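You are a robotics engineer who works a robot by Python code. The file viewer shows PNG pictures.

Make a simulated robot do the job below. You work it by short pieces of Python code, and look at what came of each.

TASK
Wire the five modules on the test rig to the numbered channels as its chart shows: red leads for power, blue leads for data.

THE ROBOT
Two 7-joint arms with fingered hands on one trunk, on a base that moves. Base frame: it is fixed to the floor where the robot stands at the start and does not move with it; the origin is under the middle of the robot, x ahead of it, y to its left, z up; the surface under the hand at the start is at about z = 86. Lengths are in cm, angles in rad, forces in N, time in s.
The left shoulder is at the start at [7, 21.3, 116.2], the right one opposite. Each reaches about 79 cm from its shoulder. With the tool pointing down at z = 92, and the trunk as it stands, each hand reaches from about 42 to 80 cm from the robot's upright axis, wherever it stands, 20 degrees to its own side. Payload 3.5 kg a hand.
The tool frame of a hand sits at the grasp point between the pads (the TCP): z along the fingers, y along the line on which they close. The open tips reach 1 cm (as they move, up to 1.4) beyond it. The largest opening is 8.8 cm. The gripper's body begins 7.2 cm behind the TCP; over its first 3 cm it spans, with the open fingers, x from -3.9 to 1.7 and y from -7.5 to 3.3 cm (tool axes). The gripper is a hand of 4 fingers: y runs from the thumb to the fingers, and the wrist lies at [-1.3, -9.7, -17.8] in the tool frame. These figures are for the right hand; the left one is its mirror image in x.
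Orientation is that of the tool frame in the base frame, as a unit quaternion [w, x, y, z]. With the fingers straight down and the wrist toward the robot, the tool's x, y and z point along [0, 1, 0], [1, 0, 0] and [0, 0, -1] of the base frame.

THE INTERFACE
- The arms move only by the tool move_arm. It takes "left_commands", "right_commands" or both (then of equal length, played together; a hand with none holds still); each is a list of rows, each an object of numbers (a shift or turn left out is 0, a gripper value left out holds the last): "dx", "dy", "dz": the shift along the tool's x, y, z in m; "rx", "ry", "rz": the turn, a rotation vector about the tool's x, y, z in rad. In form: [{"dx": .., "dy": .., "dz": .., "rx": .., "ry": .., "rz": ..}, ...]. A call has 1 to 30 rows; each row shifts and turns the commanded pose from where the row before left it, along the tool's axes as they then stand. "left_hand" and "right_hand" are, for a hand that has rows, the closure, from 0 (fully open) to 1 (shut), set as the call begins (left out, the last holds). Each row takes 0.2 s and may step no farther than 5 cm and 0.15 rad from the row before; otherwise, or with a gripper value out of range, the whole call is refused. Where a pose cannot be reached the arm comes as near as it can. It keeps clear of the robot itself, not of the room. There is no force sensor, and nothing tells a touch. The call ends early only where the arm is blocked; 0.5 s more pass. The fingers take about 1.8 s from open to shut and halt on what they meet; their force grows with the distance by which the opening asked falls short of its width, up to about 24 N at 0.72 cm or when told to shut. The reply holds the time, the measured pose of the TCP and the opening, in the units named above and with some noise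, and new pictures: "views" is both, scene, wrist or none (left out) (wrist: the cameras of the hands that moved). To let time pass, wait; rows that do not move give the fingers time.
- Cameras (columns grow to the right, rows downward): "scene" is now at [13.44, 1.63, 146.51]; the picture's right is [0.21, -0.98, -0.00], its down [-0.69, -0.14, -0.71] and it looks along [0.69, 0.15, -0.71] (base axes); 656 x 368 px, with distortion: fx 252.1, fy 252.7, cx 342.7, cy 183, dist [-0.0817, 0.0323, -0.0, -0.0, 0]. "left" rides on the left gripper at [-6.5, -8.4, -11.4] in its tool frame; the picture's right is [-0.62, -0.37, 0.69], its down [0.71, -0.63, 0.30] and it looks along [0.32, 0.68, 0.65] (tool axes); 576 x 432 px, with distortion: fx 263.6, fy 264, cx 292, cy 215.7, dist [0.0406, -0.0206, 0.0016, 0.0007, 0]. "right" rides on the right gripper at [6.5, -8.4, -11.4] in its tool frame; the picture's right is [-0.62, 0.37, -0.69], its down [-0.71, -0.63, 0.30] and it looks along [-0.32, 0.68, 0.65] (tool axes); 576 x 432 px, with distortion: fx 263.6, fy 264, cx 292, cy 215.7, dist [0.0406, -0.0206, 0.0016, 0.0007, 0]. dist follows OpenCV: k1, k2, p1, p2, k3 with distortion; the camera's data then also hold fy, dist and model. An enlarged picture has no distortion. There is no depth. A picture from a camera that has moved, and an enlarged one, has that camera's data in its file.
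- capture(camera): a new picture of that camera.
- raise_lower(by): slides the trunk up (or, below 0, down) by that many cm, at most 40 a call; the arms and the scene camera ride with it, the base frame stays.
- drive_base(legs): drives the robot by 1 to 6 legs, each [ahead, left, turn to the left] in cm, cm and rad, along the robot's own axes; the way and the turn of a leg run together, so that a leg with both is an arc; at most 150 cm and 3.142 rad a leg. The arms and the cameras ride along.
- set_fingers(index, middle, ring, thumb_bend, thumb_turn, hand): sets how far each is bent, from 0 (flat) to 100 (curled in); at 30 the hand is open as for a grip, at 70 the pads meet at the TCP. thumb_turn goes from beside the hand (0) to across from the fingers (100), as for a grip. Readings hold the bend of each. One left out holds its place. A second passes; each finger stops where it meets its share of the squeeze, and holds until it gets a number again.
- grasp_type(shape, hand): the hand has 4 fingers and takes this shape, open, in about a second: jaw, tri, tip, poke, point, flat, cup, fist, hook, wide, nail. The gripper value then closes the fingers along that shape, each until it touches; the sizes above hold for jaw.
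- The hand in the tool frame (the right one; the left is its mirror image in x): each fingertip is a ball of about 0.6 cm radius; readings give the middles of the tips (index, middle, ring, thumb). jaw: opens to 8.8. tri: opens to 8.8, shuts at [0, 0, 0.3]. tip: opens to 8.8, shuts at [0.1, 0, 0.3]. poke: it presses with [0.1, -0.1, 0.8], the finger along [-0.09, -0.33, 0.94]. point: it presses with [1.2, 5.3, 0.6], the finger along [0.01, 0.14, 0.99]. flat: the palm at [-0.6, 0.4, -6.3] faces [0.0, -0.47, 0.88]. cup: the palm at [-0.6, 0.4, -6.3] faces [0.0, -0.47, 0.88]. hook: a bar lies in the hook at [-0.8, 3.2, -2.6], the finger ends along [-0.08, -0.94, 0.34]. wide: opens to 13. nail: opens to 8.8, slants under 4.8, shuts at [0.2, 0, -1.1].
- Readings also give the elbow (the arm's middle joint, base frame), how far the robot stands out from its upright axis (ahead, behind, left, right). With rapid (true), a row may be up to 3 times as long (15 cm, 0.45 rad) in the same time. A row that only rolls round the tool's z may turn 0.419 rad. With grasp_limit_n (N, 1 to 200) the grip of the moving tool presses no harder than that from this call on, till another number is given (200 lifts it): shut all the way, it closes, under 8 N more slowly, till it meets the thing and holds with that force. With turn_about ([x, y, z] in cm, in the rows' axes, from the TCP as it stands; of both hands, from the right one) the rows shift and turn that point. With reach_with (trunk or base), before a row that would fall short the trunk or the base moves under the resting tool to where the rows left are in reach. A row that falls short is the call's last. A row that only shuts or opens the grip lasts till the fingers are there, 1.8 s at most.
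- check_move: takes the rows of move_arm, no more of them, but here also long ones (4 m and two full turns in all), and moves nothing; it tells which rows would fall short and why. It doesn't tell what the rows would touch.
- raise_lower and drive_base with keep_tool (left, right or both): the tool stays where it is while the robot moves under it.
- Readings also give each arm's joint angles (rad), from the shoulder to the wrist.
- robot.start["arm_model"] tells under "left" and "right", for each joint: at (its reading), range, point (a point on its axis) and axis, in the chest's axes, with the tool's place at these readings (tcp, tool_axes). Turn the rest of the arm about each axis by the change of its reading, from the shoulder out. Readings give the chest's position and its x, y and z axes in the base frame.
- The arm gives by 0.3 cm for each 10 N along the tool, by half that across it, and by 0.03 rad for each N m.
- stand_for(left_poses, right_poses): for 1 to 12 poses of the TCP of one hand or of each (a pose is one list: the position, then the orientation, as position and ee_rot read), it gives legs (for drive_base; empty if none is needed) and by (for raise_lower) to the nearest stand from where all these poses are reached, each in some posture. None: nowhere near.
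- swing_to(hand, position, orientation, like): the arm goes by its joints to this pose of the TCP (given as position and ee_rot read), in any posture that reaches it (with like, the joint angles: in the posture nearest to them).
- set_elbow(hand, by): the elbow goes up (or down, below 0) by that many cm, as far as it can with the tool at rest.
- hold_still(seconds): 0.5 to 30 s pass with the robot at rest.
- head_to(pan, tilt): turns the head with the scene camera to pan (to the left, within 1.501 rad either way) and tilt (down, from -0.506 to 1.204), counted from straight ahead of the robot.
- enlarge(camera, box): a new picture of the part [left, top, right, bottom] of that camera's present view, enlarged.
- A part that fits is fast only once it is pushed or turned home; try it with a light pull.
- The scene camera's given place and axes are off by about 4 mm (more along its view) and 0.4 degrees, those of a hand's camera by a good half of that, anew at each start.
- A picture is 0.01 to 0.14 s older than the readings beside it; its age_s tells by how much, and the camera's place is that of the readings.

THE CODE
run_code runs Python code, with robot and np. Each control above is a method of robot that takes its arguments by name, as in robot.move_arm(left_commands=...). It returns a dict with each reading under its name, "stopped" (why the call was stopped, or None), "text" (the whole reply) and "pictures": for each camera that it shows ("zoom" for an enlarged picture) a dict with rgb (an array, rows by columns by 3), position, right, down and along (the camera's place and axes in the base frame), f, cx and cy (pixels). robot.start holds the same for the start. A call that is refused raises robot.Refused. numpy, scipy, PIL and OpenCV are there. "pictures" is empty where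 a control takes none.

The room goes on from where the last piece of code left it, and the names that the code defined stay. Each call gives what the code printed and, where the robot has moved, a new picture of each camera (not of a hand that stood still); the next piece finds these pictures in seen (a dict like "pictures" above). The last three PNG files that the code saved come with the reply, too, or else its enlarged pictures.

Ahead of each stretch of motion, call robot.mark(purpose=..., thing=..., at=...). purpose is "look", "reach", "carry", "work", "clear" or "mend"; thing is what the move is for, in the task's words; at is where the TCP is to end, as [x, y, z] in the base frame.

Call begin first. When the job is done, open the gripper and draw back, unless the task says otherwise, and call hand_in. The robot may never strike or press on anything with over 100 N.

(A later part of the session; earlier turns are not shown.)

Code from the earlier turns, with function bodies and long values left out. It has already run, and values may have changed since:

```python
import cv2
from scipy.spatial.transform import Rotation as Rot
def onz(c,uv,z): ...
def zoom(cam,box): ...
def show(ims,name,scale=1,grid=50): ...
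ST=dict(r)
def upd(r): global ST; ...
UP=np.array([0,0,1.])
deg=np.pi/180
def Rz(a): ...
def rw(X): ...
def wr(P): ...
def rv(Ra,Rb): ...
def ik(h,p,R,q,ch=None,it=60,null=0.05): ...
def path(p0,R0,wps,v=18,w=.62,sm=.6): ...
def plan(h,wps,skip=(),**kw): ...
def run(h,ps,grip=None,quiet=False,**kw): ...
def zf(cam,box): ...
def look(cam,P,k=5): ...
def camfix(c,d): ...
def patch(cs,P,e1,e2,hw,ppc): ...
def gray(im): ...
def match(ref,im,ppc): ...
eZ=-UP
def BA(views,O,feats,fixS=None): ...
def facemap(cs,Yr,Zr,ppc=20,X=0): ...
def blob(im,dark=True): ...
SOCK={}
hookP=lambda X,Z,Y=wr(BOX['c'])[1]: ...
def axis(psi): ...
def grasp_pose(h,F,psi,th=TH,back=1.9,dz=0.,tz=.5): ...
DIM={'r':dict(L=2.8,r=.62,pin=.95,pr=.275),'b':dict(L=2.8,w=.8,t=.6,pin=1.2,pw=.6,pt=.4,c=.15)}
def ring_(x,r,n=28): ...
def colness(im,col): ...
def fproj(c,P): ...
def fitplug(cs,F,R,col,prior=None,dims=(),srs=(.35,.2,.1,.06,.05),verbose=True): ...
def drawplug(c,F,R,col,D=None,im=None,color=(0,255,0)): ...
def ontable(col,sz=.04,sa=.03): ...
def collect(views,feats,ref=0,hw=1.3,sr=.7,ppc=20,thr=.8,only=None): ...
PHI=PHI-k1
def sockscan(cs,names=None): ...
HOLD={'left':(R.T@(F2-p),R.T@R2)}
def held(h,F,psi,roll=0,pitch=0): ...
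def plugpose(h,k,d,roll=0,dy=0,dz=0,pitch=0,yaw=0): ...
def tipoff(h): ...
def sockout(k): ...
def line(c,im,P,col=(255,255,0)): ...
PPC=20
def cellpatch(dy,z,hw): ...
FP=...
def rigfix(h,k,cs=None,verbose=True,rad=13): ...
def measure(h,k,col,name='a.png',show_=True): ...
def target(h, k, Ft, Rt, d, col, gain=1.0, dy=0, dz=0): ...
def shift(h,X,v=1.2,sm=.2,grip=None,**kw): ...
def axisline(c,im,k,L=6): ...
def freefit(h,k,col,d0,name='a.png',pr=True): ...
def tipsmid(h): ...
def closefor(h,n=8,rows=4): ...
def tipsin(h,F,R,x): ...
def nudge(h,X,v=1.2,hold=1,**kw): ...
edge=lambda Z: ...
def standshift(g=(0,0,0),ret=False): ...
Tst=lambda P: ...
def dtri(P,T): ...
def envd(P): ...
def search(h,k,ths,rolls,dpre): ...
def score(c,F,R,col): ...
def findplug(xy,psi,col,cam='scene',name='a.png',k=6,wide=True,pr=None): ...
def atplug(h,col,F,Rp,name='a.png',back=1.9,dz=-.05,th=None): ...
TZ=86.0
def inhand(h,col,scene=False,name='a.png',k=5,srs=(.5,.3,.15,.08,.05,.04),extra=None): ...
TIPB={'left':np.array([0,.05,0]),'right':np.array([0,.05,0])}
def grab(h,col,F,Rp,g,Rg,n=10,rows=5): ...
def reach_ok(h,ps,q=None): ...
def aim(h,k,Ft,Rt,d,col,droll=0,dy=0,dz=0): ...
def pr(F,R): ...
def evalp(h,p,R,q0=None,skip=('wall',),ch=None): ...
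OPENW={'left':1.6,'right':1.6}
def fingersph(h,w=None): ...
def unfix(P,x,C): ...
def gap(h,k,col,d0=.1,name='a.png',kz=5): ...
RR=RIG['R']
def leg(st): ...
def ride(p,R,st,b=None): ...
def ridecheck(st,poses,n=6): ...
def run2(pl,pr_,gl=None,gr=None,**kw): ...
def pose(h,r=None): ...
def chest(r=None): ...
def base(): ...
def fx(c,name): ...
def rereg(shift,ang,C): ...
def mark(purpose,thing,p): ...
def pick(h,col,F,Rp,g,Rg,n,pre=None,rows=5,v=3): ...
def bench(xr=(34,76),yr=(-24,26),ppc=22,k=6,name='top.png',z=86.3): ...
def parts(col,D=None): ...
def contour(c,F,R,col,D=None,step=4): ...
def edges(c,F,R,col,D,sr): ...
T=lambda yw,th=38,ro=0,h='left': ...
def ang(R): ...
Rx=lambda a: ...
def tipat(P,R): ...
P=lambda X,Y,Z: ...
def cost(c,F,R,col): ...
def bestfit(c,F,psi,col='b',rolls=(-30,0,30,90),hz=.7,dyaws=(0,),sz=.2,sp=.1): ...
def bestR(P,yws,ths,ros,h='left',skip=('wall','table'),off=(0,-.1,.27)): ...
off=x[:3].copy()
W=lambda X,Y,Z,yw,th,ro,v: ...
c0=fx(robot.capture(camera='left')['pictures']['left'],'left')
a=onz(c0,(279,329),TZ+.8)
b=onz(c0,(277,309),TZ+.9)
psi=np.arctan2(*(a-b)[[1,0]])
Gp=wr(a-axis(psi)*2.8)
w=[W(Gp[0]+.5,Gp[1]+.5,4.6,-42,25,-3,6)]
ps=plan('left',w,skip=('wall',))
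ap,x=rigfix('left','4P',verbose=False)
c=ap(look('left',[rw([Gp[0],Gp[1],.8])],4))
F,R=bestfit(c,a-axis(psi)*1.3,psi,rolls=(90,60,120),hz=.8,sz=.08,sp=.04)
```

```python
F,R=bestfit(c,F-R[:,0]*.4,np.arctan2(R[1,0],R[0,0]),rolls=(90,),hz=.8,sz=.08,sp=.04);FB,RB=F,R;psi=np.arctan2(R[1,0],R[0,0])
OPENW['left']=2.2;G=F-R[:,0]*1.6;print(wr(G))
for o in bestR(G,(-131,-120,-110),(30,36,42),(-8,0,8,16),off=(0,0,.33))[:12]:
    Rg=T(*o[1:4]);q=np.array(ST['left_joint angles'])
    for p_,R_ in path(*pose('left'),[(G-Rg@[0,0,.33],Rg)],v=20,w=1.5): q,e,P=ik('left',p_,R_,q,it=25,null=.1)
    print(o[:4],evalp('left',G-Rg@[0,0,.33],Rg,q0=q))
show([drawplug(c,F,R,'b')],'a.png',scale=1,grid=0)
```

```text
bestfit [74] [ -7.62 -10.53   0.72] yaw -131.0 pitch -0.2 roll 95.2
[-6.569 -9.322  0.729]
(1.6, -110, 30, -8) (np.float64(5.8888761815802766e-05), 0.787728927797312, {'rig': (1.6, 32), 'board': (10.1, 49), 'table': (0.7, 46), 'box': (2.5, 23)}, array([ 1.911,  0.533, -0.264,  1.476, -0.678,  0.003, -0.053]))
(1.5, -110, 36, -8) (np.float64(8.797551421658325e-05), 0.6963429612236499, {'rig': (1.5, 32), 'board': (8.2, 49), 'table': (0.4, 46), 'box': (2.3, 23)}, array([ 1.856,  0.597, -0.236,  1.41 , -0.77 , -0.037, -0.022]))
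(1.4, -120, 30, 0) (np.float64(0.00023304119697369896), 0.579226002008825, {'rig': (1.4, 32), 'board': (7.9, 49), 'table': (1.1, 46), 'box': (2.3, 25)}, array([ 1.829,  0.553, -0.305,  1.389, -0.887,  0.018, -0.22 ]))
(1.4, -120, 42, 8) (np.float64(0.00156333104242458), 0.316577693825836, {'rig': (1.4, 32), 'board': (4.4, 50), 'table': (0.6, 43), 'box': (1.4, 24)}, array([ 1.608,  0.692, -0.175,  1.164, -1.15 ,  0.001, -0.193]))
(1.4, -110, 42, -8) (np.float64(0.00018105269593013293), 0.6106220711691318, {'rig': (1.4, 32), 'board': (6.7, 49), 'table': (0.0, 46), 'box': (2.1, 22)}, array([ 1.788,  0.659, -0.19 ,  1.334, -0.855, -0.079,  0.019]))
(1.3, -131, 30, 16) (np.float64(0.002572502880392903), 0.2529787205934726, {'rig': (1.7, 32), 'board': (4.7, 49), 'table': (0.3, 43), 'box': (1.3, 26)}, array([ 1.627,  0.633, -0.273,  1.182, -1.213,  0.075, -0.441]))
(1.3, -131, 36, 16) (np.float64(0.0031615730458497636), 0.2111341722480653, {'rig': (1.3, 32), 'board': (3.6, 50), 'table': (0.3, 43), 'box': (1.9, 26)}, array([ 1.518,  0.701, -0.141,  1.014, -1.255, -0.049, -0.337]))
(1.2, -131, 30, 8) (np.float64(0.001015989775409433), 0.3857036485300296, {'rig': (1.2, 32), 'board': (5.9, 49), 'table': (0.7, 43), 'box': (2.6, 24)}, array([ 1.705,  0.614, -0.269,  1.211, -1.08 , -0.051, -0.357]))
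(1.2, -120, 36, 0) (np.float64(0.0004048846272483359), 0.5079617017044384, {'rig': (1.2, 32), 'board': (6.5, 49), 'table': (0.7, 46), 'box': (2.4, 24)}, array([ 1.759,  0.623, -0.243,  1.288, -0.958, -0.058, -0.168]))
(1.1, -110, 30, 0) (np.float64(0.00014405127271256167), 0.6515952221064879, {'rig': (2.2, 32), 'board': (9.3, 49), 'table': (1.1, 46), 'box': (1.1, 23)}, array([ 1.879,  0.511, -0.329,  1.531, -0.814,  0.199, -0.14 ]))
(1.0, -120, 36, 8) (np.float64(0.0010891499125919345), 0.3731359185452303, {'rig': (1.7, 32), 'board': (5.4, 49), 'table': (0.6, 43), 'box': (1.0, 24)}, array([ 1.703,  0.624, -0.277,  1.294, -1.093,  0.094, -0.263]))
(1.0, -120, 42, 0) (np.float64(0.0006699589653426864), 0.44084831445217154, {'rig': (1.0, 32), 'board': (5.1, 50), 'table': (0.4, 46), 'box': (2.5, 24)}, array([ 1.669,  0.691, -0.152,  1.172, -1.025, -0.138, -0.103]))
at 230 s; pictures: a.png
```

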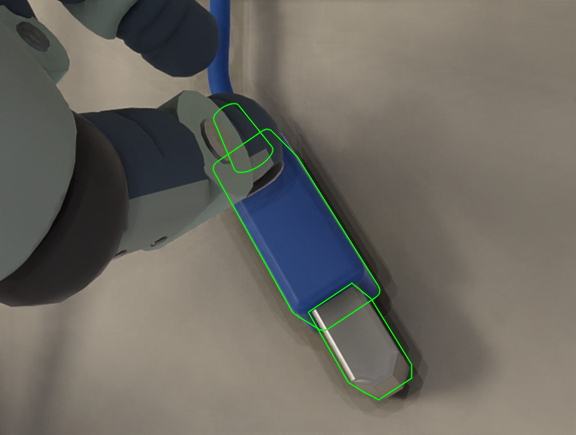

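```python
Rg=T(-125,36,3);g=G-x[:3]-Rg@[0,0,.33]
p,Rc=pose('left')
ps=plan('left',[(p+RR@[-.8,-.5,1.2],T(-85,27,0),6),(g+UP*2.2,Rg,6)],skip=('wall',),w=.7)
mark('mend','blue plug standing on its side',g)
run('left',ps,grip=.71)
c=look('left',[G],4)
F2,R2=bestfit(c,F-x[:3],psi,rolls=(90,),hz=.8,sz=.1,sp=.04);o=tipsin('left',F2,R2,np.zeros(6))
show([drawplug(c,F2,R2,'b')],'a.png',scale=1.3,grid=0)
```

```text
sim rows 14 err 0.00 margin 0.51 q [ 1.81  0.69 -0.19  1.29 -0.95 -0.18 -0.28] elbow [ 52.  12. 125.] {'rig': (0.9, 32, 13), 'board': (5.5, 49, 12), 'table': (3.1, 46, 12), 'box': (2.7, 44, 7)}
check: every row is in reach
left fingertips at the last pose, as now bent (base frame): [[71.0, -4.6, 89.2], [71.4, -1.1, 92.2], [71.9, 0.3, 91.8], [69.4, -3.5, 89.2]]
t 233.3 left [70.34 -3.96 89.34] err [ 0.04 -0.06  0.01] [ 0.3 -0.   0.2] open 2.51 q [ 1.81  0.65 -0.26  1.29 -1.02 -0.13 -0.24] chest z 122.3
 bestfit [95] [ -7.64 -10.5    0.77] yaw -132.0 pitch 0.7 roll 90.8
 tips in plug frame [[-1.86, 2.28, -1.88], [-1.51, 2.29, 1.78]]
at 233 s; pictures: scene, left, a.png
```

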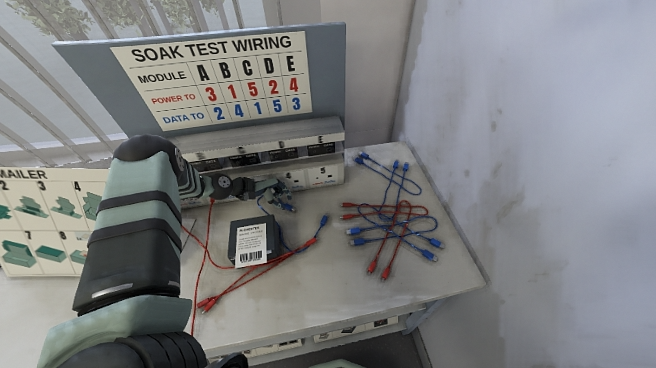

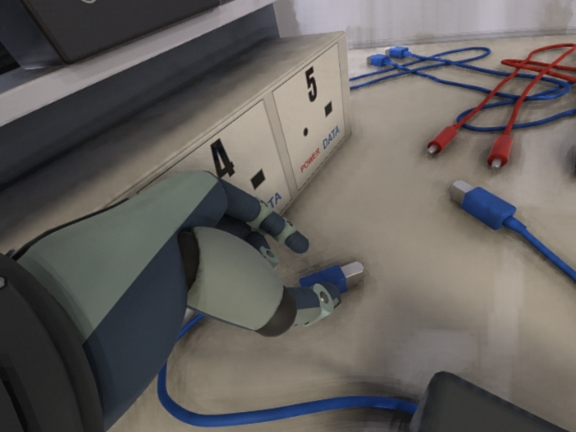

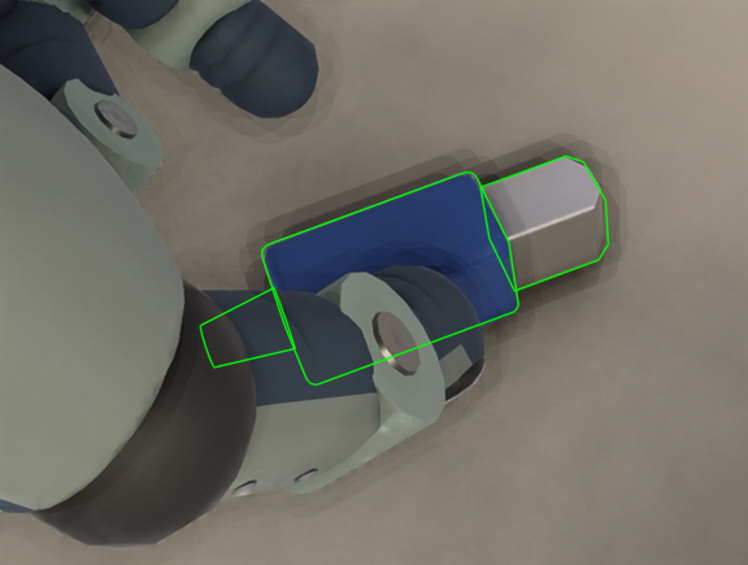

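```python
p,Rc=pose('left');g=p+R2@(np.array([-1.7,0,0])-o.mean(0))
run('left',path(p,Rc,[(g,Rc)],v=3,sm=.2))
ims=[]
def rd(tag):
    ft=np.array(ST['left_fingertips'])[[0,3]];print(tag,'dist %.2f'%np.linalg.norm(ft[0]-ft[1]),'bend',ST['left_bend'])
    ims.append(zoom('left',[270,215,390,305])['rgb'])
closefor('left',4,8);rd('4N')
closefor('left',8,4);rd('8N')
r=upd(robot.hold_still(seconds=1.0));print(ST['left_opening'],ST['left_fingertips']);rd('8N later')
show(ims,'a.png',scale=.9,grid=0)
```

```text
t 234.4 left [70.36 -3.78 87.05] err [ 0.04  0.18 -0.01] [-0.2 -0.1  0.1] open 2.54 q [ 1.72  0.66 -0.21  1.21 -1.02 -0.13 -0.24] chest z 122.3
t 237.0 open 1.0 [-0.06  0.99  0.43 -0.03 -1.21  0.17]
4N dist 2.22 bend [65.0, 96.0, 98.0, 64.0, 100.0]
t 237.9 open 0.98 [-0.1   0.91  0.28 -0.09 -1.28  0.19]
8N dist 2.19 bend [66.0, 97.0, 99.0, 64.0, 100.0]
0.98 [[-0.1, 0.91, 0.28], [0.73, -0.37, -4.52], [2.15, -0.38, -5.13], [-0.09, -1.28, 0.19]]
8N later dist 2.19 bend [66.0, 97.0, 99.0, 64.0, 100.0]
at 239 s; pictures: scene, left, a.png
```

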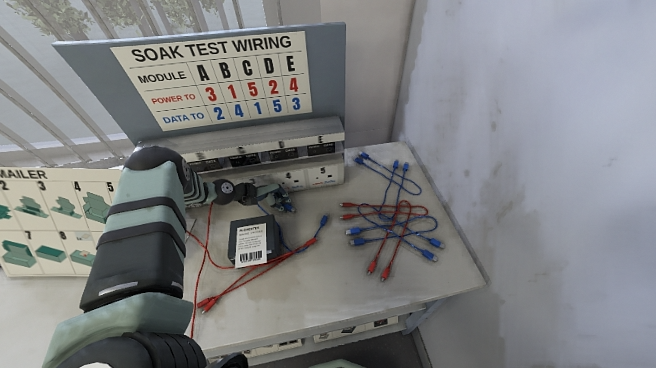

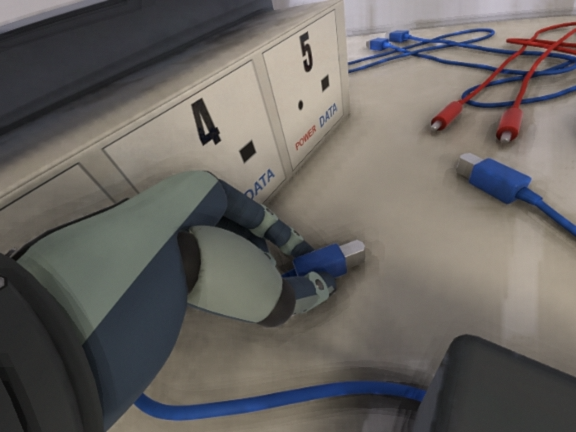

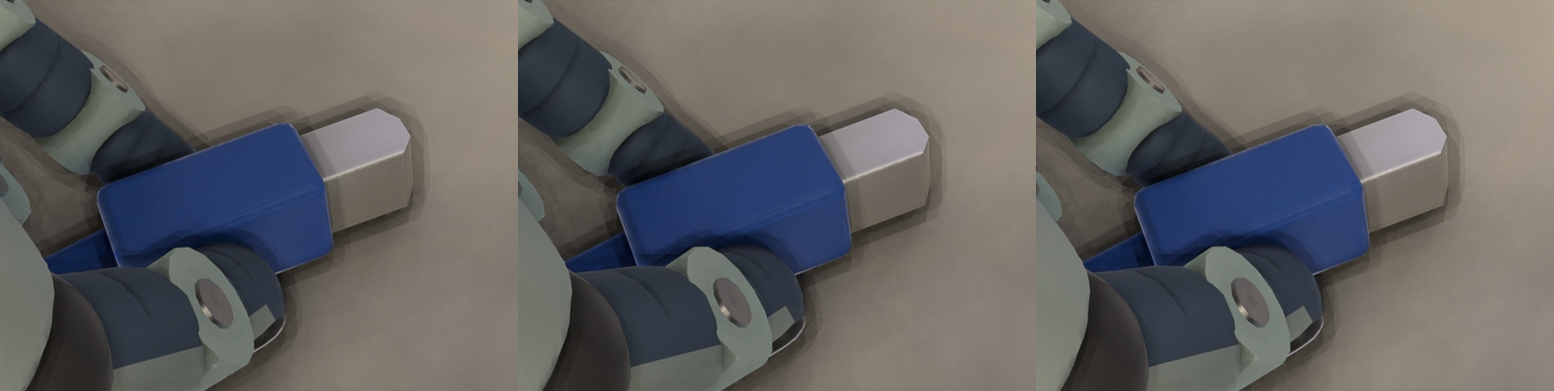

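```python
def inhand(h,col,scene=False,name='a.png',k=5,srs=(.5,.3,.15,.08,.05,.04),extra=None):
    p,R=pose(h);f,Rp=HOLD[h];F=p+R@f;Rw=R@Rp
    c1=look(h,[F-Rw[:,0]*.7],k);ft=np.array(ST[h+'_fingertips']);mid=p+R@((ft[0]+ft[3])/2+TIPB[h]);yv=R[:,1]
    j=2 if abs(Rp[1,2])<.7 else 1
    def pr(F2,R2):
        x=(mid-F2)@R2[:,0];o=F2+R2[:,0]*x-mid
        r=[o@yv/.06,o@np.cross(R2[:,0],yv)/(.12 if col=='r' else .3),R2[:,0]@yv/(.15 if col=='r' else .1),R2[:,0]@Rw[:,j]/.12]+([R2[:,j]@yv/.08] if col=='b' else [])
        return np.r_[r,extra(F2,R2) if extra else []]
    F2,R2,_=fitplug([c1],F,Rw,col,prior=pr,srs=srs,verbose=False);Q=R.T@R2;s=-1 if h=='left' else 1
    print(' in tool',(R.T@(F2-p)).round(2),'was',f.round(2),'tilt %.1f yaw %.1f roll %.1f'%(np.arctan2(Q[2,0],s*Q[0,0])/deg,np.arcsin(Q[1,0])/deg,np.arcsin(Q[1,j])/deg),'open',ST[h+'_opening'],'tipdist %.2f'%np.linalg.norm(ft[0]-ft[3]),'score',np.round(score(c1,F2,R2,col),2),'edges %.0f'%cost(c1,F2,R2,col))
    HOLD[h]=(R.T@(F2-p),Q);ims=[drawplug(c1,F2,R2,col)]
    if scene: ims.append(drawplug(look('scene',[F2],6),F2,R2,col))
    show(ims,name,scale=1.3,grid=0);return F2,R2,c1
p,Rc=pose('left');HOLD['left']=(Rc.T@(F2-p),Rc.T@Rz(-7*deg*0+7*deg)@R2)
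inhand('left','b');print(tipoff('left'))
OPENW['left']=1.1
pe,Re=plugpose('left','5D',2.4,0)
w=[(p+UP*3+RR@[-.3,-.3,0],Rc,6),(rw([-8.5,-14,8]),T(-90,36,-22)),(rw([-8.5,-20,10]),T(-40,36,-62)),(pe+RR@[-1.5,.3,1.5],Re),(pe,Re,4)]
ps=plan('left',w,skip=('wall',),v=12,w=.68)
```

```text
in tool [-1.29 -0.37  1.17] was [-1.44 -0.21  1.28] tilt 35.2 yaw -6.5 roll 2.2 open 0.98 tipdist 2.19 score [0.71 0.01] edges 134
[[-1.62, 0.09, -1.1], [-1.43, 0.07, 1.09]]
sim rows 29 err 0.00 margin 0.46 q [ 1.77  0.71  0.55  1.61 -0.1   0.19  2.01] elbow [ 52.  11. 124.] {'rig': (0.9, 32, 0), 'board': (5.7, 50, 0), 'table': (0.9, 46, 0), 'box': (2.8, 24, 0)}
check: every row is in reach
left fingertips at the last pose, as now bent (base frame): [[74.2, -18.5, 90.0], [70.6, -15.5, 91.8], [69.2, -16.0, 92.0], [74.4, -18.5, 92.2]]
at 239 s; pictures: scene, a.png
```

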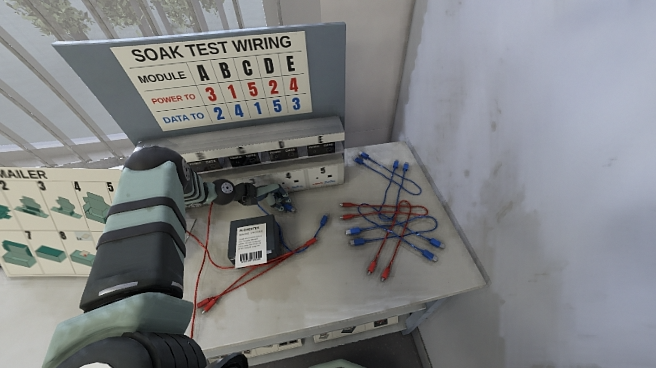

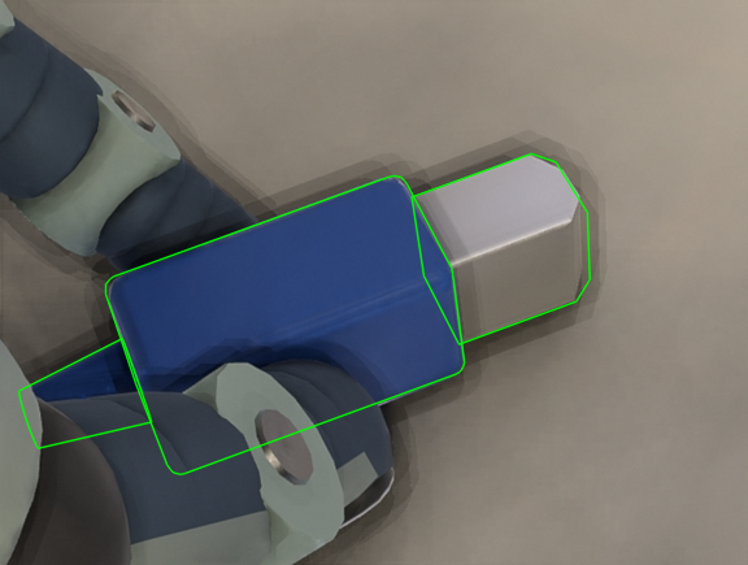

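```python
mark('carry','blue lead plug to channel 5 data',pe)
run('left',ps)
Ft,Rt=measure('left','5D','b')
```

```text
t 245.1 left [ 73.94 -18.43  90.9 ] err [-0.12 -0.05 -0.03] [-0.2  0.2 -0.4] open 0.99 q [ 1.85  0.6   0.34  1.61 -0.24  0.2   2.14] chest z 122.2
 rigfix n 13 shift(rig) [-0.002 -0.066  0.023] rot [-0.043 -0.067 -0.057] resid [0.02 0.03 0.   0.   0.01 0.01 0.01 0.   0.01 0.01 0.   0.01 0.02]
 in tool [-1.48 -0.48  1.44] was [-1.29 -0.37  1.17] tilt 37.1 yaw -7.7 roll 3.7 open 0.99 tipdist 2.17 score [0.72 0.  ] edges 135
 front [-2.215 -0.224  0.066] tip [-0.916 -0.271  0.082] yaw -2.1 pitch 0.7 roll -1.8 tips [[-1.96, 0.17, -1.13], [-1.8, 0.02, 1.03]]
at 245 s; pictures: scene, left, a.png
```

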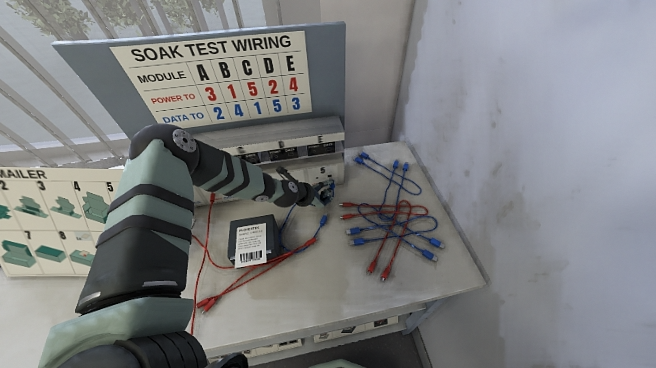

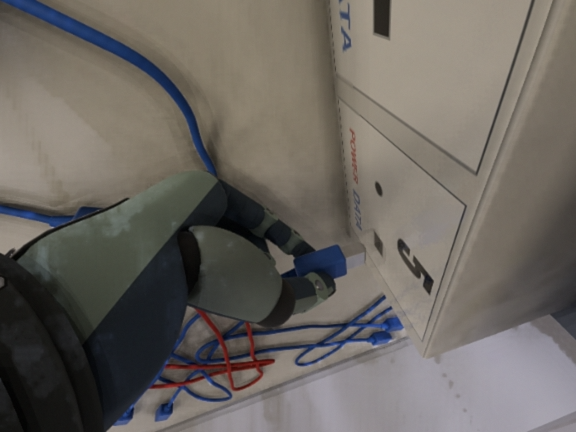

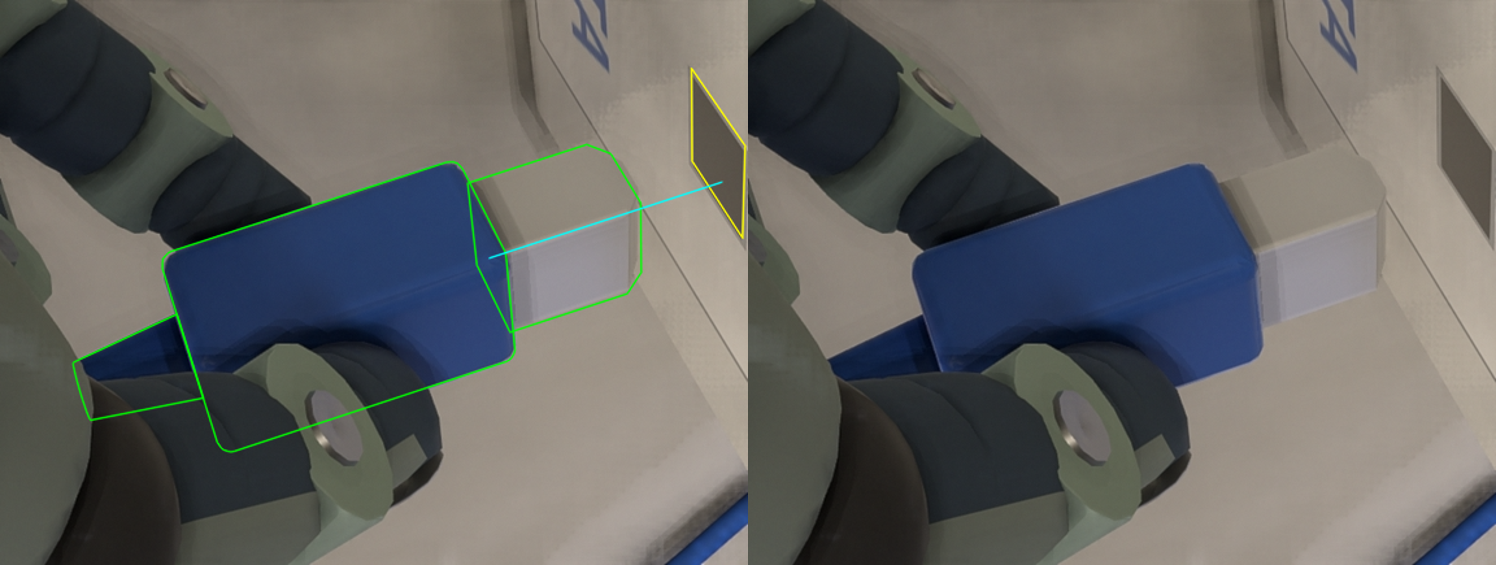

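```python
p1,R1=aim('left','5D',Ft,Rt,1.9,'b');p2,R2=aim('left','5D',Ft,Rt,1.45,'b')
mark('work','blue lead plug into channel 5 data',p2)
run('left',path(*pose('left'),[(p1,R1,1.5),(p2,R2,1.2)],sm=.3))
Ft,Rt=measure('left','5D','b')
cs_=look('scene',[rw(SOCK['5D']+[-1,0,0])],6);im=drawplug(cs_,Ft,Rt,'b');line(cs_,im,sockout('5D'))
show([im[110:260,230:430],cs_['rgb'][110:260,230:430]],'b.png',scale=3.5,grid=0)
```

```text
t 246.2 left [ 74.71 -18.07  90.81] err [ 0.04  0.13 -0.06] [ 0.1 -0.1  0.1] open 0.99 q [ 1.86  0.58  0.35  1.6  -0.17  0.21  2.19] chest z 122.2
 rigfix n 13 shift(rig) [-0.141 -0.008  0.011] rot [ 0.084 -0.003 -0.024] resid [0.03 0.04 0.   0.   0.01 0.01 0.   0.   0.01 0.01 0.   0.01 0.03]
 in tool [-1.36 -0.55  1.58] was [-1.48 -0.48  1.44] tilt 37.1 yaw -7.6 roll 3.9 open 0.99 tipdist 2.17 score [0.72 0.  ] edges 137
 front [-1.533  0.027 -0.044] tip [-0.233  0.028 -0.044] yaw 0.1 pitch -0.0 roll -0.2 tips [[-1.97, 0.35, -1.19], [-1.81, 0.19, 0.98]]
at 246 s; pictures: scene, left, a.png, b.png
```

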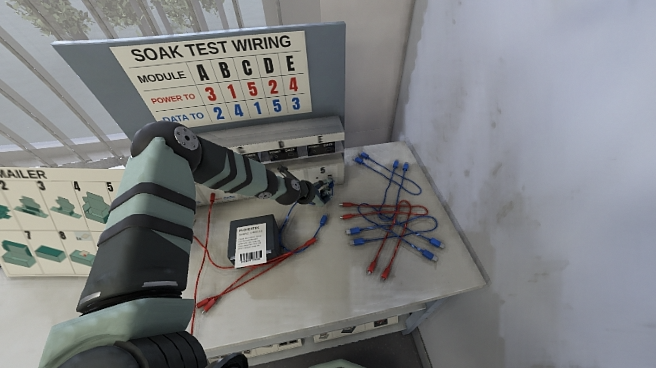

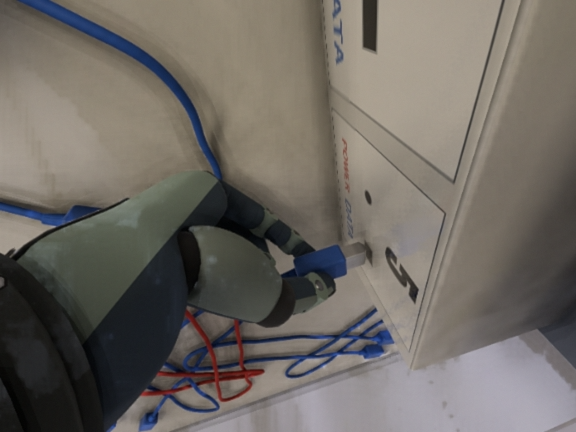

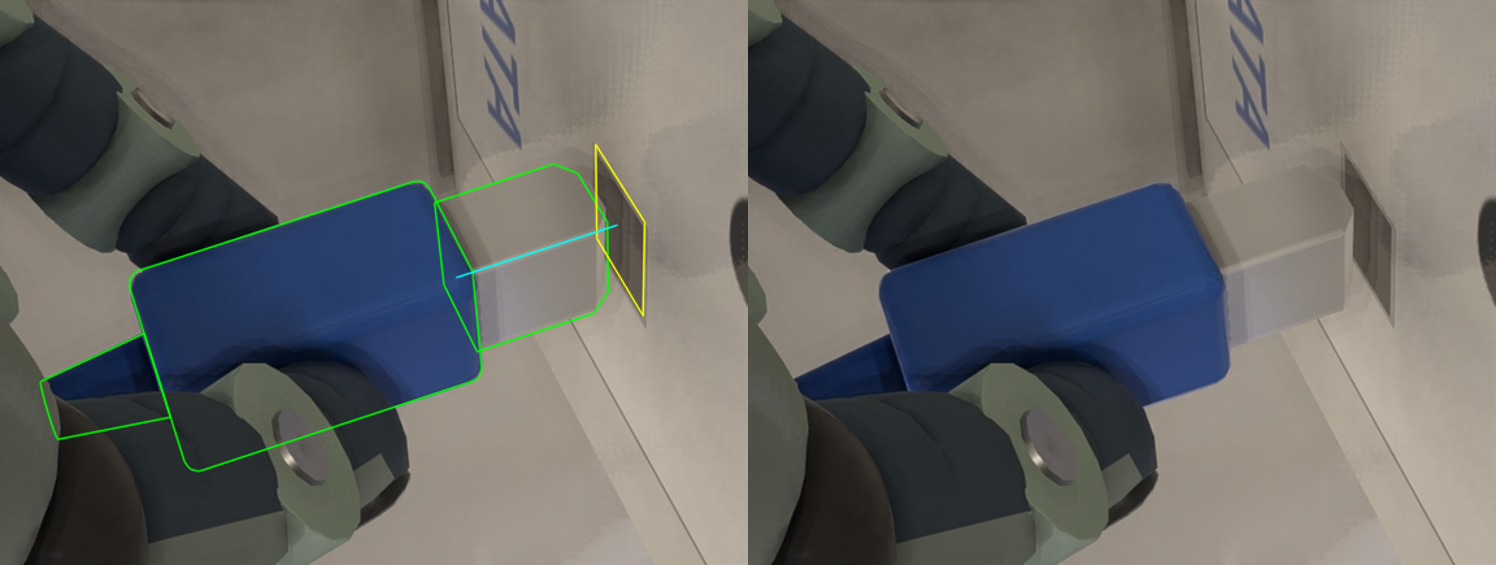

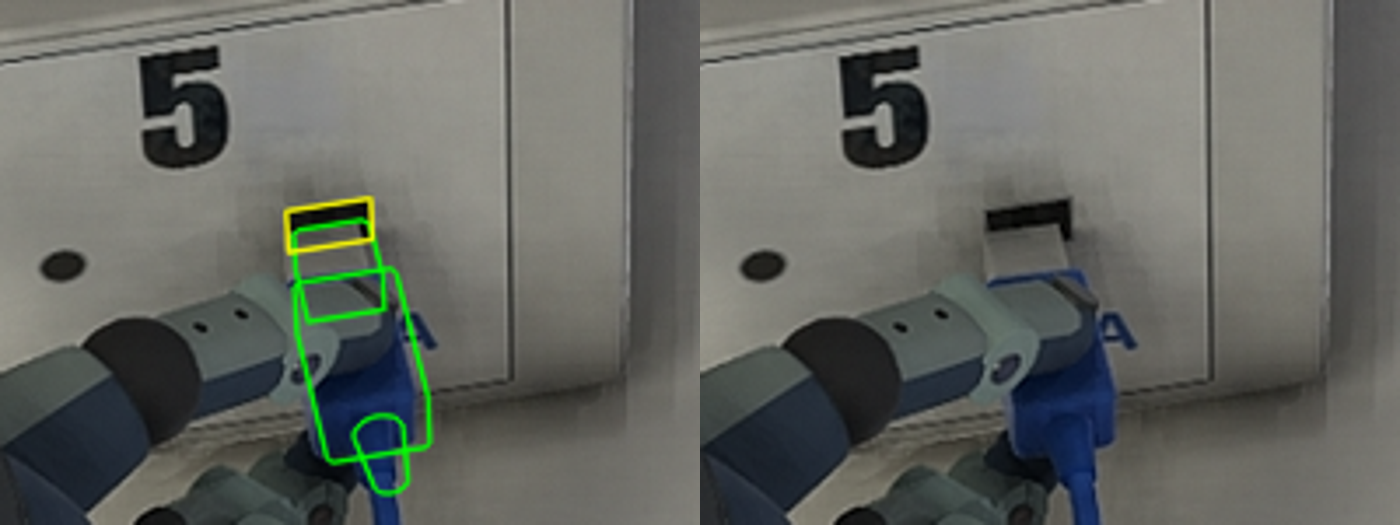

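```python
def scenefix(k,c):
    yc=round(SOCK[k][1]/11)*11;e1=-RR[:,1];M=[]
    for y0 in (yc-11,yc,yc+11):
        if abs(y0)>23: continue
        for dy,z,hw in FP:
            X=np.array([0,y0+dy,z])
            if np.linalg.norm(X-SOCK[k])>13: continue
            P=rw(X);im=patch([c],P,e1,eZ,hw+.6,PPC)
            if (im.sum(2)==0).mean()>.02: continue
            d,s=match(cellpatch(dy,z,hw),im,PPC)
            if s>.7: M.append(d)
    if len(M)<2: return None,len(M)
    d=np.median(M,0);c2=dict(c);c2['position']=c['position']-d[0]*e1-d[1]*eZ
    return c2,(len(M),d.round(2),np.abs(np.array(M)-d).max(0).round(2))
ap,x=rigfix('left','5D');c1=ap(look('left',[Ft-Rt[:,0]*.7],5))
c2,info=scenefix('5D',cs_);print(info)
for dims in ((),('w','t','L')):
    F,R,D=fitplug([c1,c2,c2],Ft+RR@[0,.2,.12],Rt,'b',srs=(.15,.1,.06,.05,.04),dims=dims);print(wr(F)-SOCK['5D'],ang(R));tipsin('left',F,R,x)
im=drawplug(c2,F,R,'b',D);line(c2,im,sockout('5D'));im1=drawplug(c1,F,R,'b',D)
show([im1,cv2.resize(im[110:260,230:430],None,fx=2.88,fy=2.88)],'a.png',scale=1.3,grid=0)
```

```text
rigfix n 13 shift(rig) [-0.142 -0.008  0.012] rot [ 0.086 -0.006 -0.021] resid [0.03 0.04 0.   0.   0.01 0.01 0.   0.   0.01 0.01 0.   0.01 0.03]
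(7, array([-0.01,  0.01]), array([0.02, 0.06]))
fit b F [ 76.64  -18.146  91.174] yaw 5.9 pitch -0.0 roll 2.2 n [161, 25, 21] {}
[-1.57   0.197  0.084] yaw 0.1 pitch -0.0 roll 2.2
 tips in plug frame [[-1.93, 0.12, -1.3], [-1.77, 0.05, 0.87]]
fit b F [ 76.642 -18.173  91.154] yaw 5.5 pitch -0.3 roll 3.5 n [155, 24, 25] {'w': np.float64(0.778), 't': np.float64(0.624), 'L': np.float64(2.772)}
[-1.571  0.171  0.064] yaw -0.3 pitch -0.3 roll 3.5
 tips in plug frame [[-1.92, 0.1, -1.29], [-1.77, 0.08, 0.87]]
at 246 s; pictures: a.png
```

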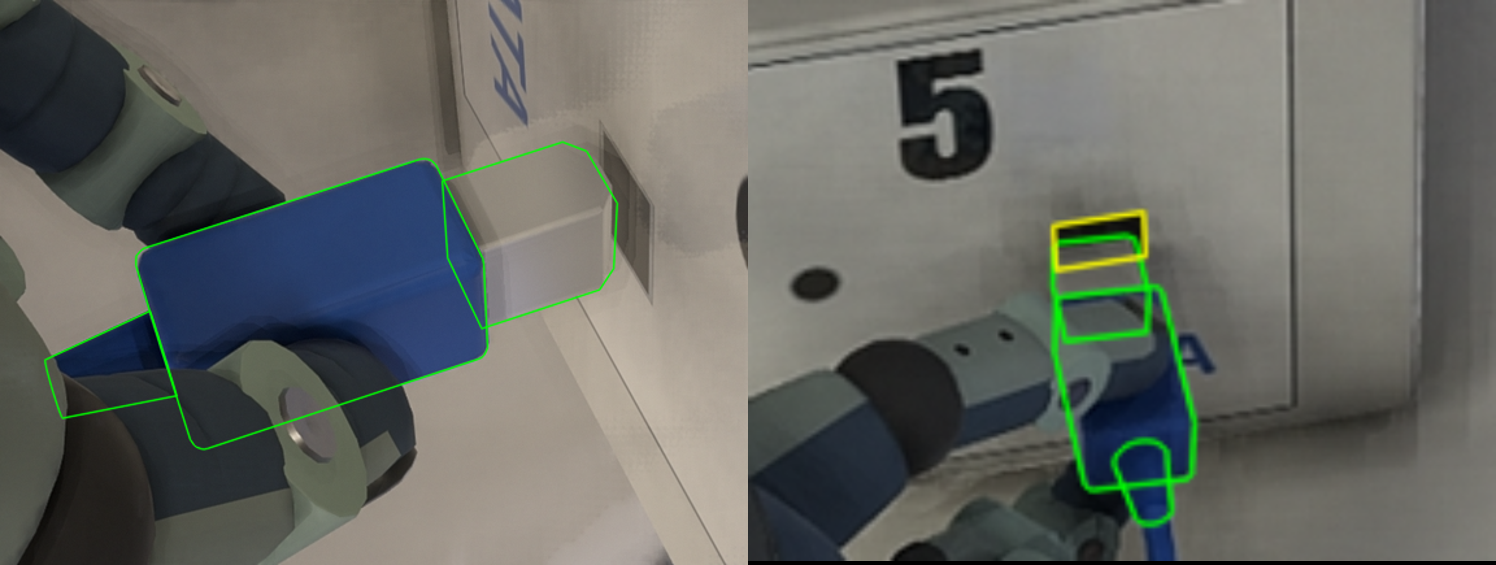

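```python
def measure(h,k,col,name='a.png',scene=True):
    ap,x=rigfix(h,k,verbose=False);p,R=pose(h);f,Rp=HOLD[h]
    F2,R2,c1=inhand(h,col,scene=False,name=name)
    C=c1['position'];Rx_=Rot.from_rotvec(x[3:]).as_matrix();Ft=C+x[:3]+Rx_@(F2-C);Rt=Rx_@R2;c=ap(c1);ims=[]
    def rep(tag):
        e=wr(Ft)-SOCK[k];print(tag,'front',e.round(2),'tip',(e+(RR.T@Rt)[:,0]*DIM[col]['pin']).round(2),ang(Rt),'tips',tipoff(h))
    rep(' hand')
    if scene:
        c0=look('scene',[rw(SOCK[k]+[-1,0,0])],6);c2,info=scenefix(k,c0)
        if c2 is not None and score(c2,Ft,Rt,col)[0]>.15:
            R0=Rt;F0=Ft;j=2 if abs(Rp[1,2])<.7 else 1
            Ft,Rt,_=fitplug([c,c2,c2],Ft,Rt,col,prior=lambda F,R_:np.r_[(F-F0)/.3,rv(R0,R_)/.05],srs=(.3,.2,.1,.06,.05,.04),verbose=False)
            Fm=C+Rx_.T@(Ft-C-x[:3]);HOLD[h]=(R.T@(Fm-p),R.T@Rx_.T@Rt);rep(' both %s'%(info,))
        c2=c2 or c0;im=drawplug(c2,Ft,Rt,col);line(c2,im,sockout(k));u=np.clip(fproj(c2,np.array([Ft]))[0].astype(int),(60,60),(596,308))
        ims=[cv2.resize(a[u[1]-60:u[1]+60,u[0]-60:u[0]+60],(216,216),interpolation=cv2.INTER_CUBIC) for a in (im,c2['rgb'])];ims=[np.vstack(ims)]
    e=wr(Ft)-SOCK[k];im=drawplug(c,Ft,Rt,col);line(c,im,sockout(k));line(c,im,np.array([Ft,Ft+Rt[:,0]*(-e[0])/(RR.T@Rt)[0,0]]),(0,255,255))
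    show([im]+ims,name,scale=1.6,grid=0)
    return Ft,Rt
Ft,Rt=F,R;p,Rc=pose('left');HOLD['left']=(Rc.T@(unfix(F,x,c1['position']-x[:3])-p),Rc.T@R)
p1,R1=aim('left','5D',Ft,Rt,1.5,'b');p2,R2=aim('left','5D',Ft,Rt,.9,'b')
run('left',path(*pose('left'),[(p1,R1,1),(p2,R2,1.2)],sm=.2))
Ft,Rt=measure('left','5D','b')
```

```text
t 247.5 left [ 75.42 -18.37  90.9 ] err [ 0.02 -0.16  0.18] [ 0.  -0.2  0.2] open 0.99 q [ 1.82  0.6   0.37  1.57 -0.24  0.21  2.18] chest z 122.21
 in tool [-1.24 -0.37  1.32] was [-1.42 -0.64  1.43] tilt 36.6 yaw -7.3 roll 2.8 open 0.99 tipdist 2.17 score [0.71 0.  ] edges 141
 hand front [-1.03 -0.14 -0.03] tip [ 0.27 -0.12 -0.03] yaw 1.1 pitch 0.2 roll -2.6 tips [[-1.68, 0.21, -1.07], [-1.54, 0.09, 1.09]]
 both (6, array([ 0.01, -0.01]), array([0.01, 0.02])) front [-1.05 -0.04  0.04] tip [ 0.25 -0.01  0.04] yaw 1.1 pitch 0.1 roll -1.1 tips [[-1.66, 0.07, -1.15], [-1.52, 0.01, 1.02]]
at 248 s; pictures: scene, left, a.png
```

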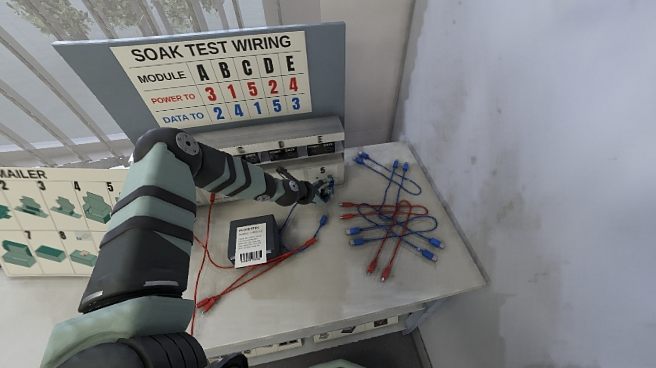

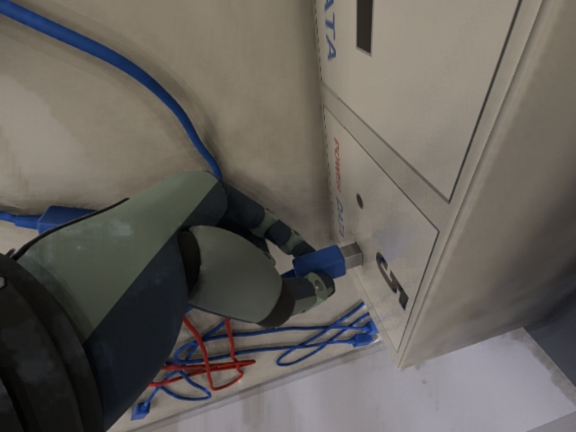

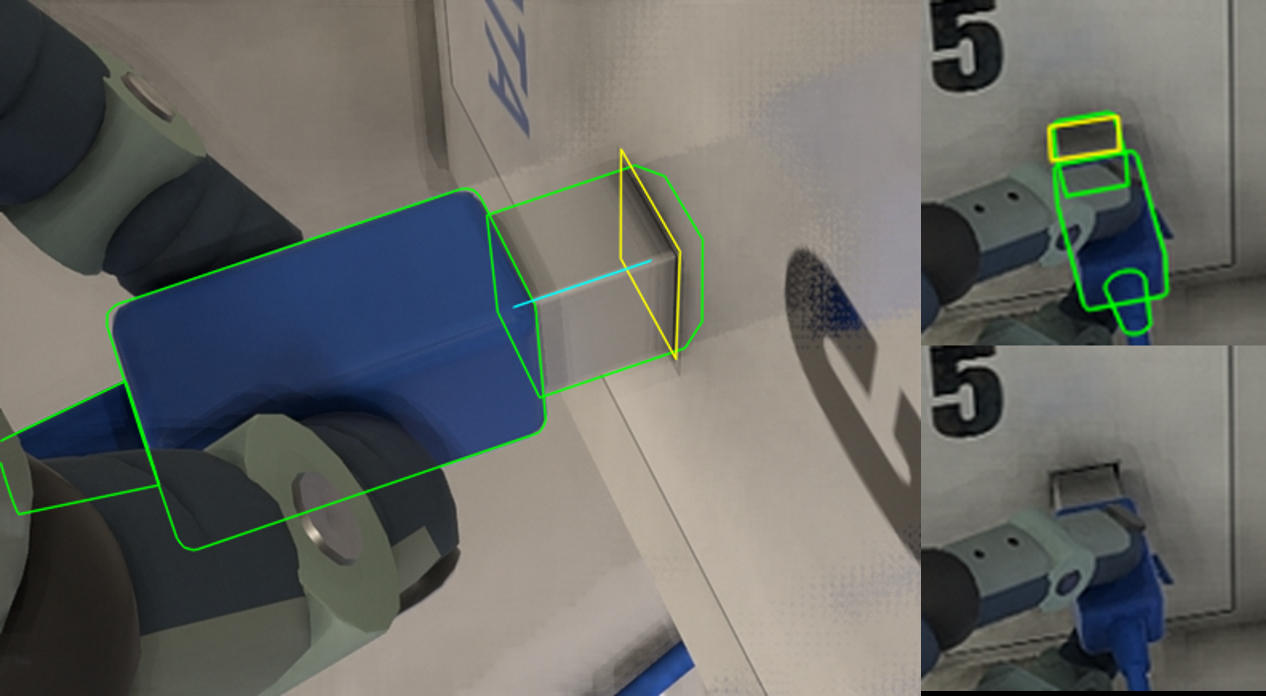

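```python
nudge('left',[.5,0,-.04],v=1.3,hold=0,grip=1.0,grasp_limit_n=10)
nudge('left',[1.05,0,-.04],v=1.3,hold=1,grip=1.0,grasp_limit_n=16)
F,R,x=gap('left','5D','b',.05)
```

```text
t 248.5 left [ 75.69 -18.23  90.79] err [-0.23  0.09 -0.07] [-0.1  0.3 -0. ] open 0.73 q [ 1.81  0.6   0.37  1.54 -0.24  0.19  2.18] chest z 122.21
t 250.3 left [ 76.12 -18.13  90.68] err [-0.61 -0.01 -0.07] [-0.1  0.2 -0.1] open 0.73 q [ 1.79  0.59  0.38  1.5  -0.24  0.15  2.19] chest z 122.23
 gap 0.90 [ 0.01 -0.02] gap 0.68 [-0.01 -0.02] tips rel socket [[-1.94, 0.21, -1.51], [-2.16, -0.05, 0.45]]
at 250 s; pictures: scene, left, a.png
```

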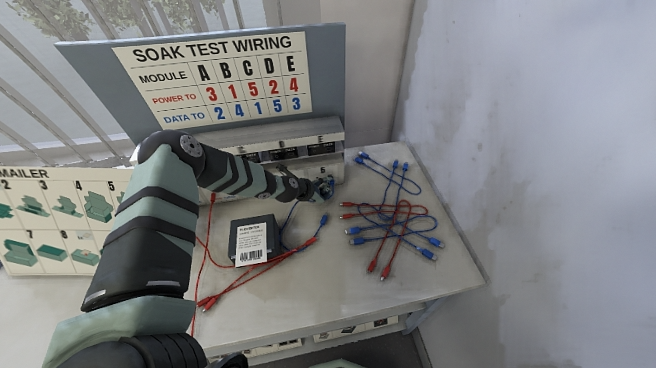

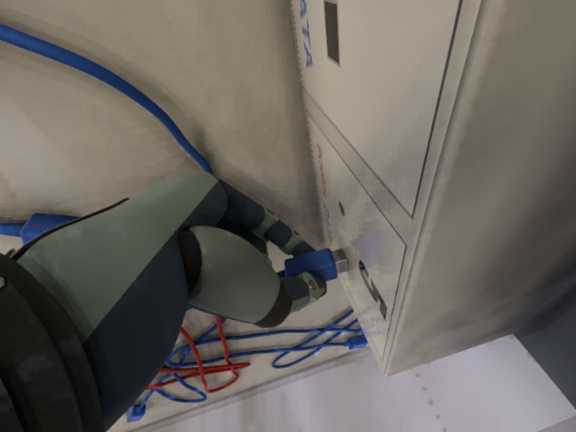

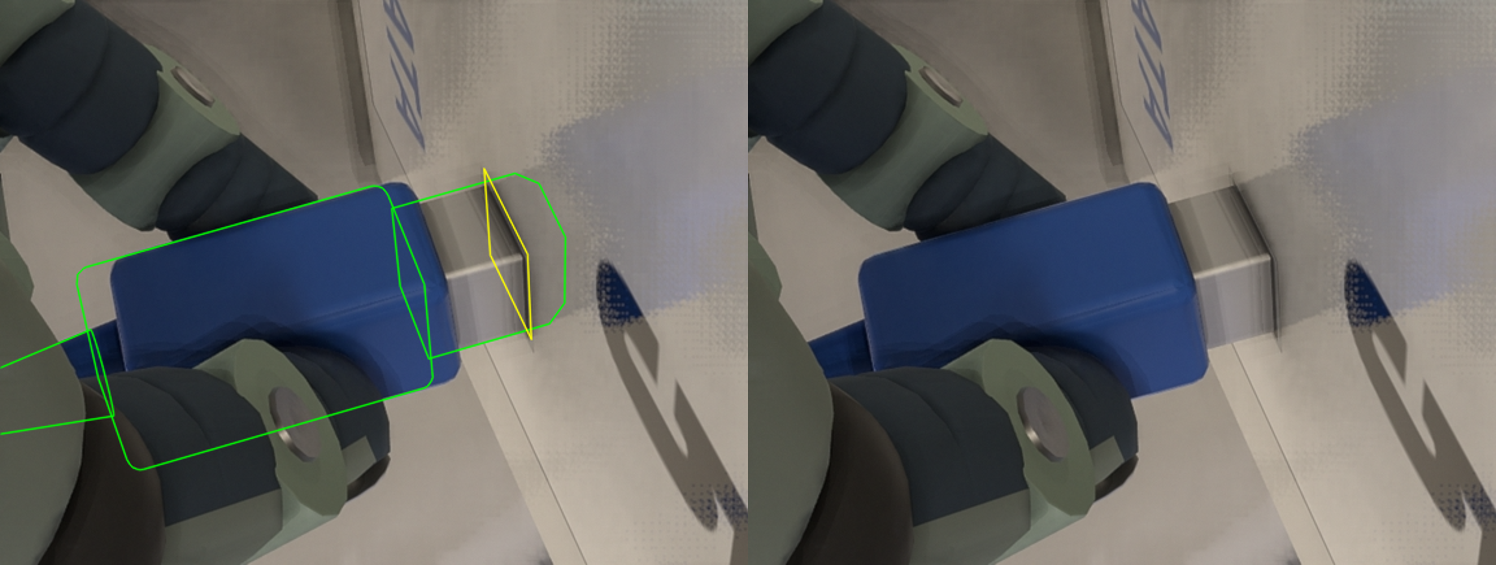

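```python
def gap(h,k,col,d0=.1,name='a.png',kz=5):
    ap,x=rigfix(h,k,verbose=False);c=ap(look(h,[rw(SOCK[k]+[-1.2,0,0])],kz))
    def prior(F,R):
        a=RR.T@R[:,0];e=wr(F)-SOCK[k];m=e-a*e[0]/a[0]
        return np.r_[m[1:]/.03,a[1:]/.02,[(RR.T@R)[2,1]/.02] if col=='b' else []]
    o=[]
    for d in (0,.3,.6,.9):
        F,R,_=fitplug([c],rw(SOCK[k]+[-d,0,0]),RR,col,prior=prior,srs=(.2,.1,.06,.04),verbose=False);o.append((cost(c,F,R,col),F,R))
    s,F,R=max(o,key=lambda o:o[0]);p,Rt=pose(h);tp=wr(np.array(ST[h+'_fingertips'])[[0,3]]@Rt.T+p+x[:3])-SOCK[k]
    print(' GAP %.2f'%-(wr(F)-SOCK[k])[0],(wr(F)-SOCK[k])[1:].round(2),ang(R),'edges %.0f'%s,'tips',tp.round(2).tolist(),'mid',tp.mean(0).round(2),'open',ST[h+'_opening'])
    im=drawplug(c,F,R,col);line(c,im,sockout(k));show([im,c['rgb']],name,scale=1.3,grid=0);return F,R,x
nudge('left',[0,-.05,.33],v=.8,hold=1)
F,R,x=gap('left','5D','b')
```

```text
t 251.6 left [ 76.33 -18.19  91.04] err [ 0.2  -0.01  0.03] [-0.2 -0.3  0. ] open 0.67 q [ 1.8   0.6   0.38  1.51 -0.23  0.15  2.19] chest z 122.25
 GAP 0.48 [-0.05  0.01] yaw 1.7 pitch 1.3 roll -0.3 edges 115 tips [[-1.77, -0.18, -0.95], [-1.92, -0.29, 0.84]] mid [-1.85 -0.24 -0.06] open 0.67
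at 252 s; pictures: scene, a.png
```

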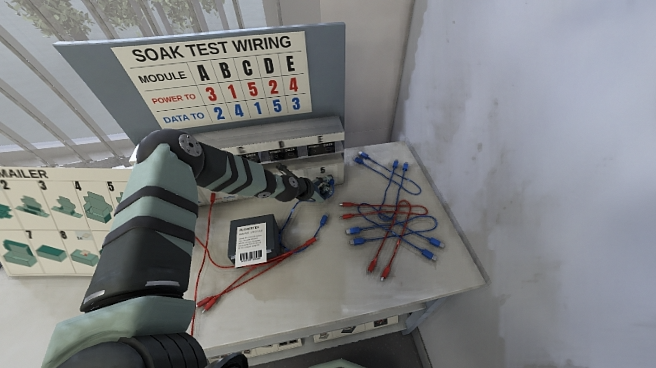

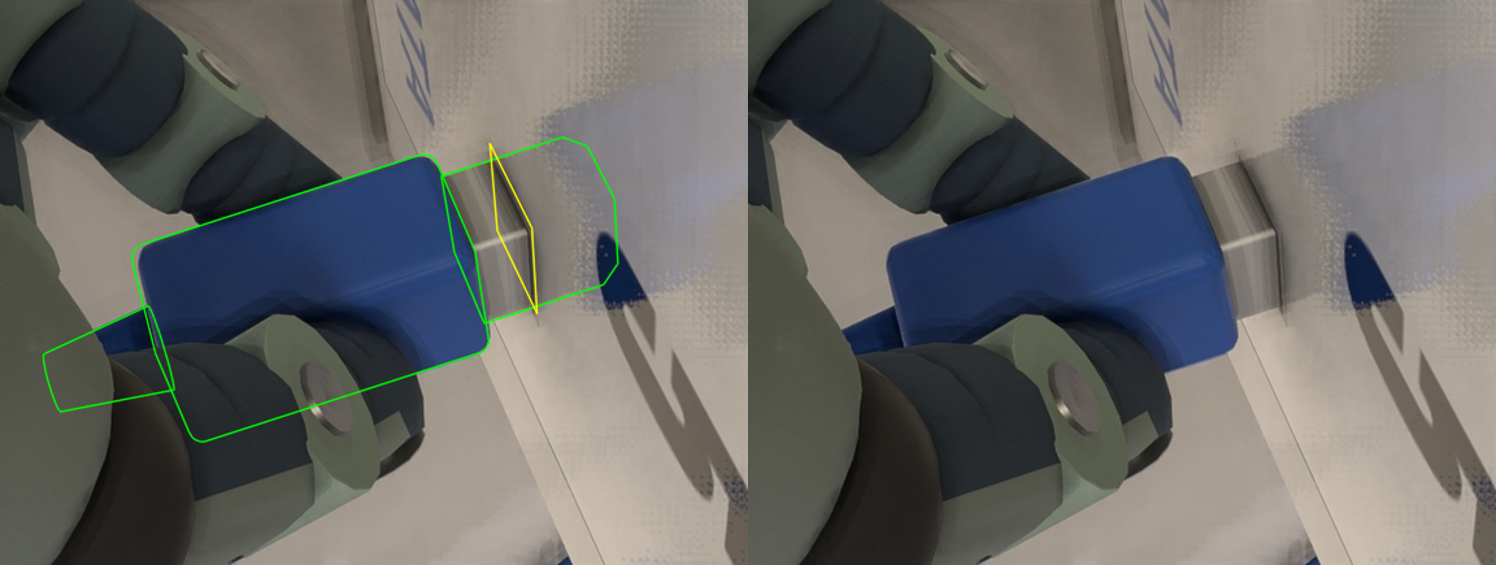

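```python
nudge('left',[.55,.17,-.05],v=.9,hold=1)
F,R,x=gap('left','5D','b')
```

```text
t 252.8 left [ 76.76 -18.09  90.99] err [-0.1  -0.12 -0.  ] [0.2 0.3 0.2] open 0.66 q [ 1.8   0.6   0.38  1.48 -0.24  0.13  2.19] chest z 122.26
 GAP 0.01 [-0.04  0.04] yaw 0.4 pitch 0.4 roll -0.5 edges 105 tips [[-1.28, -0.11, -1.02], [-1.44, -0.21, 0.77]] mid [-1.36 -0.16 -0.13] open 0.66
at 253 s; pictures: scene, left, a.png
```

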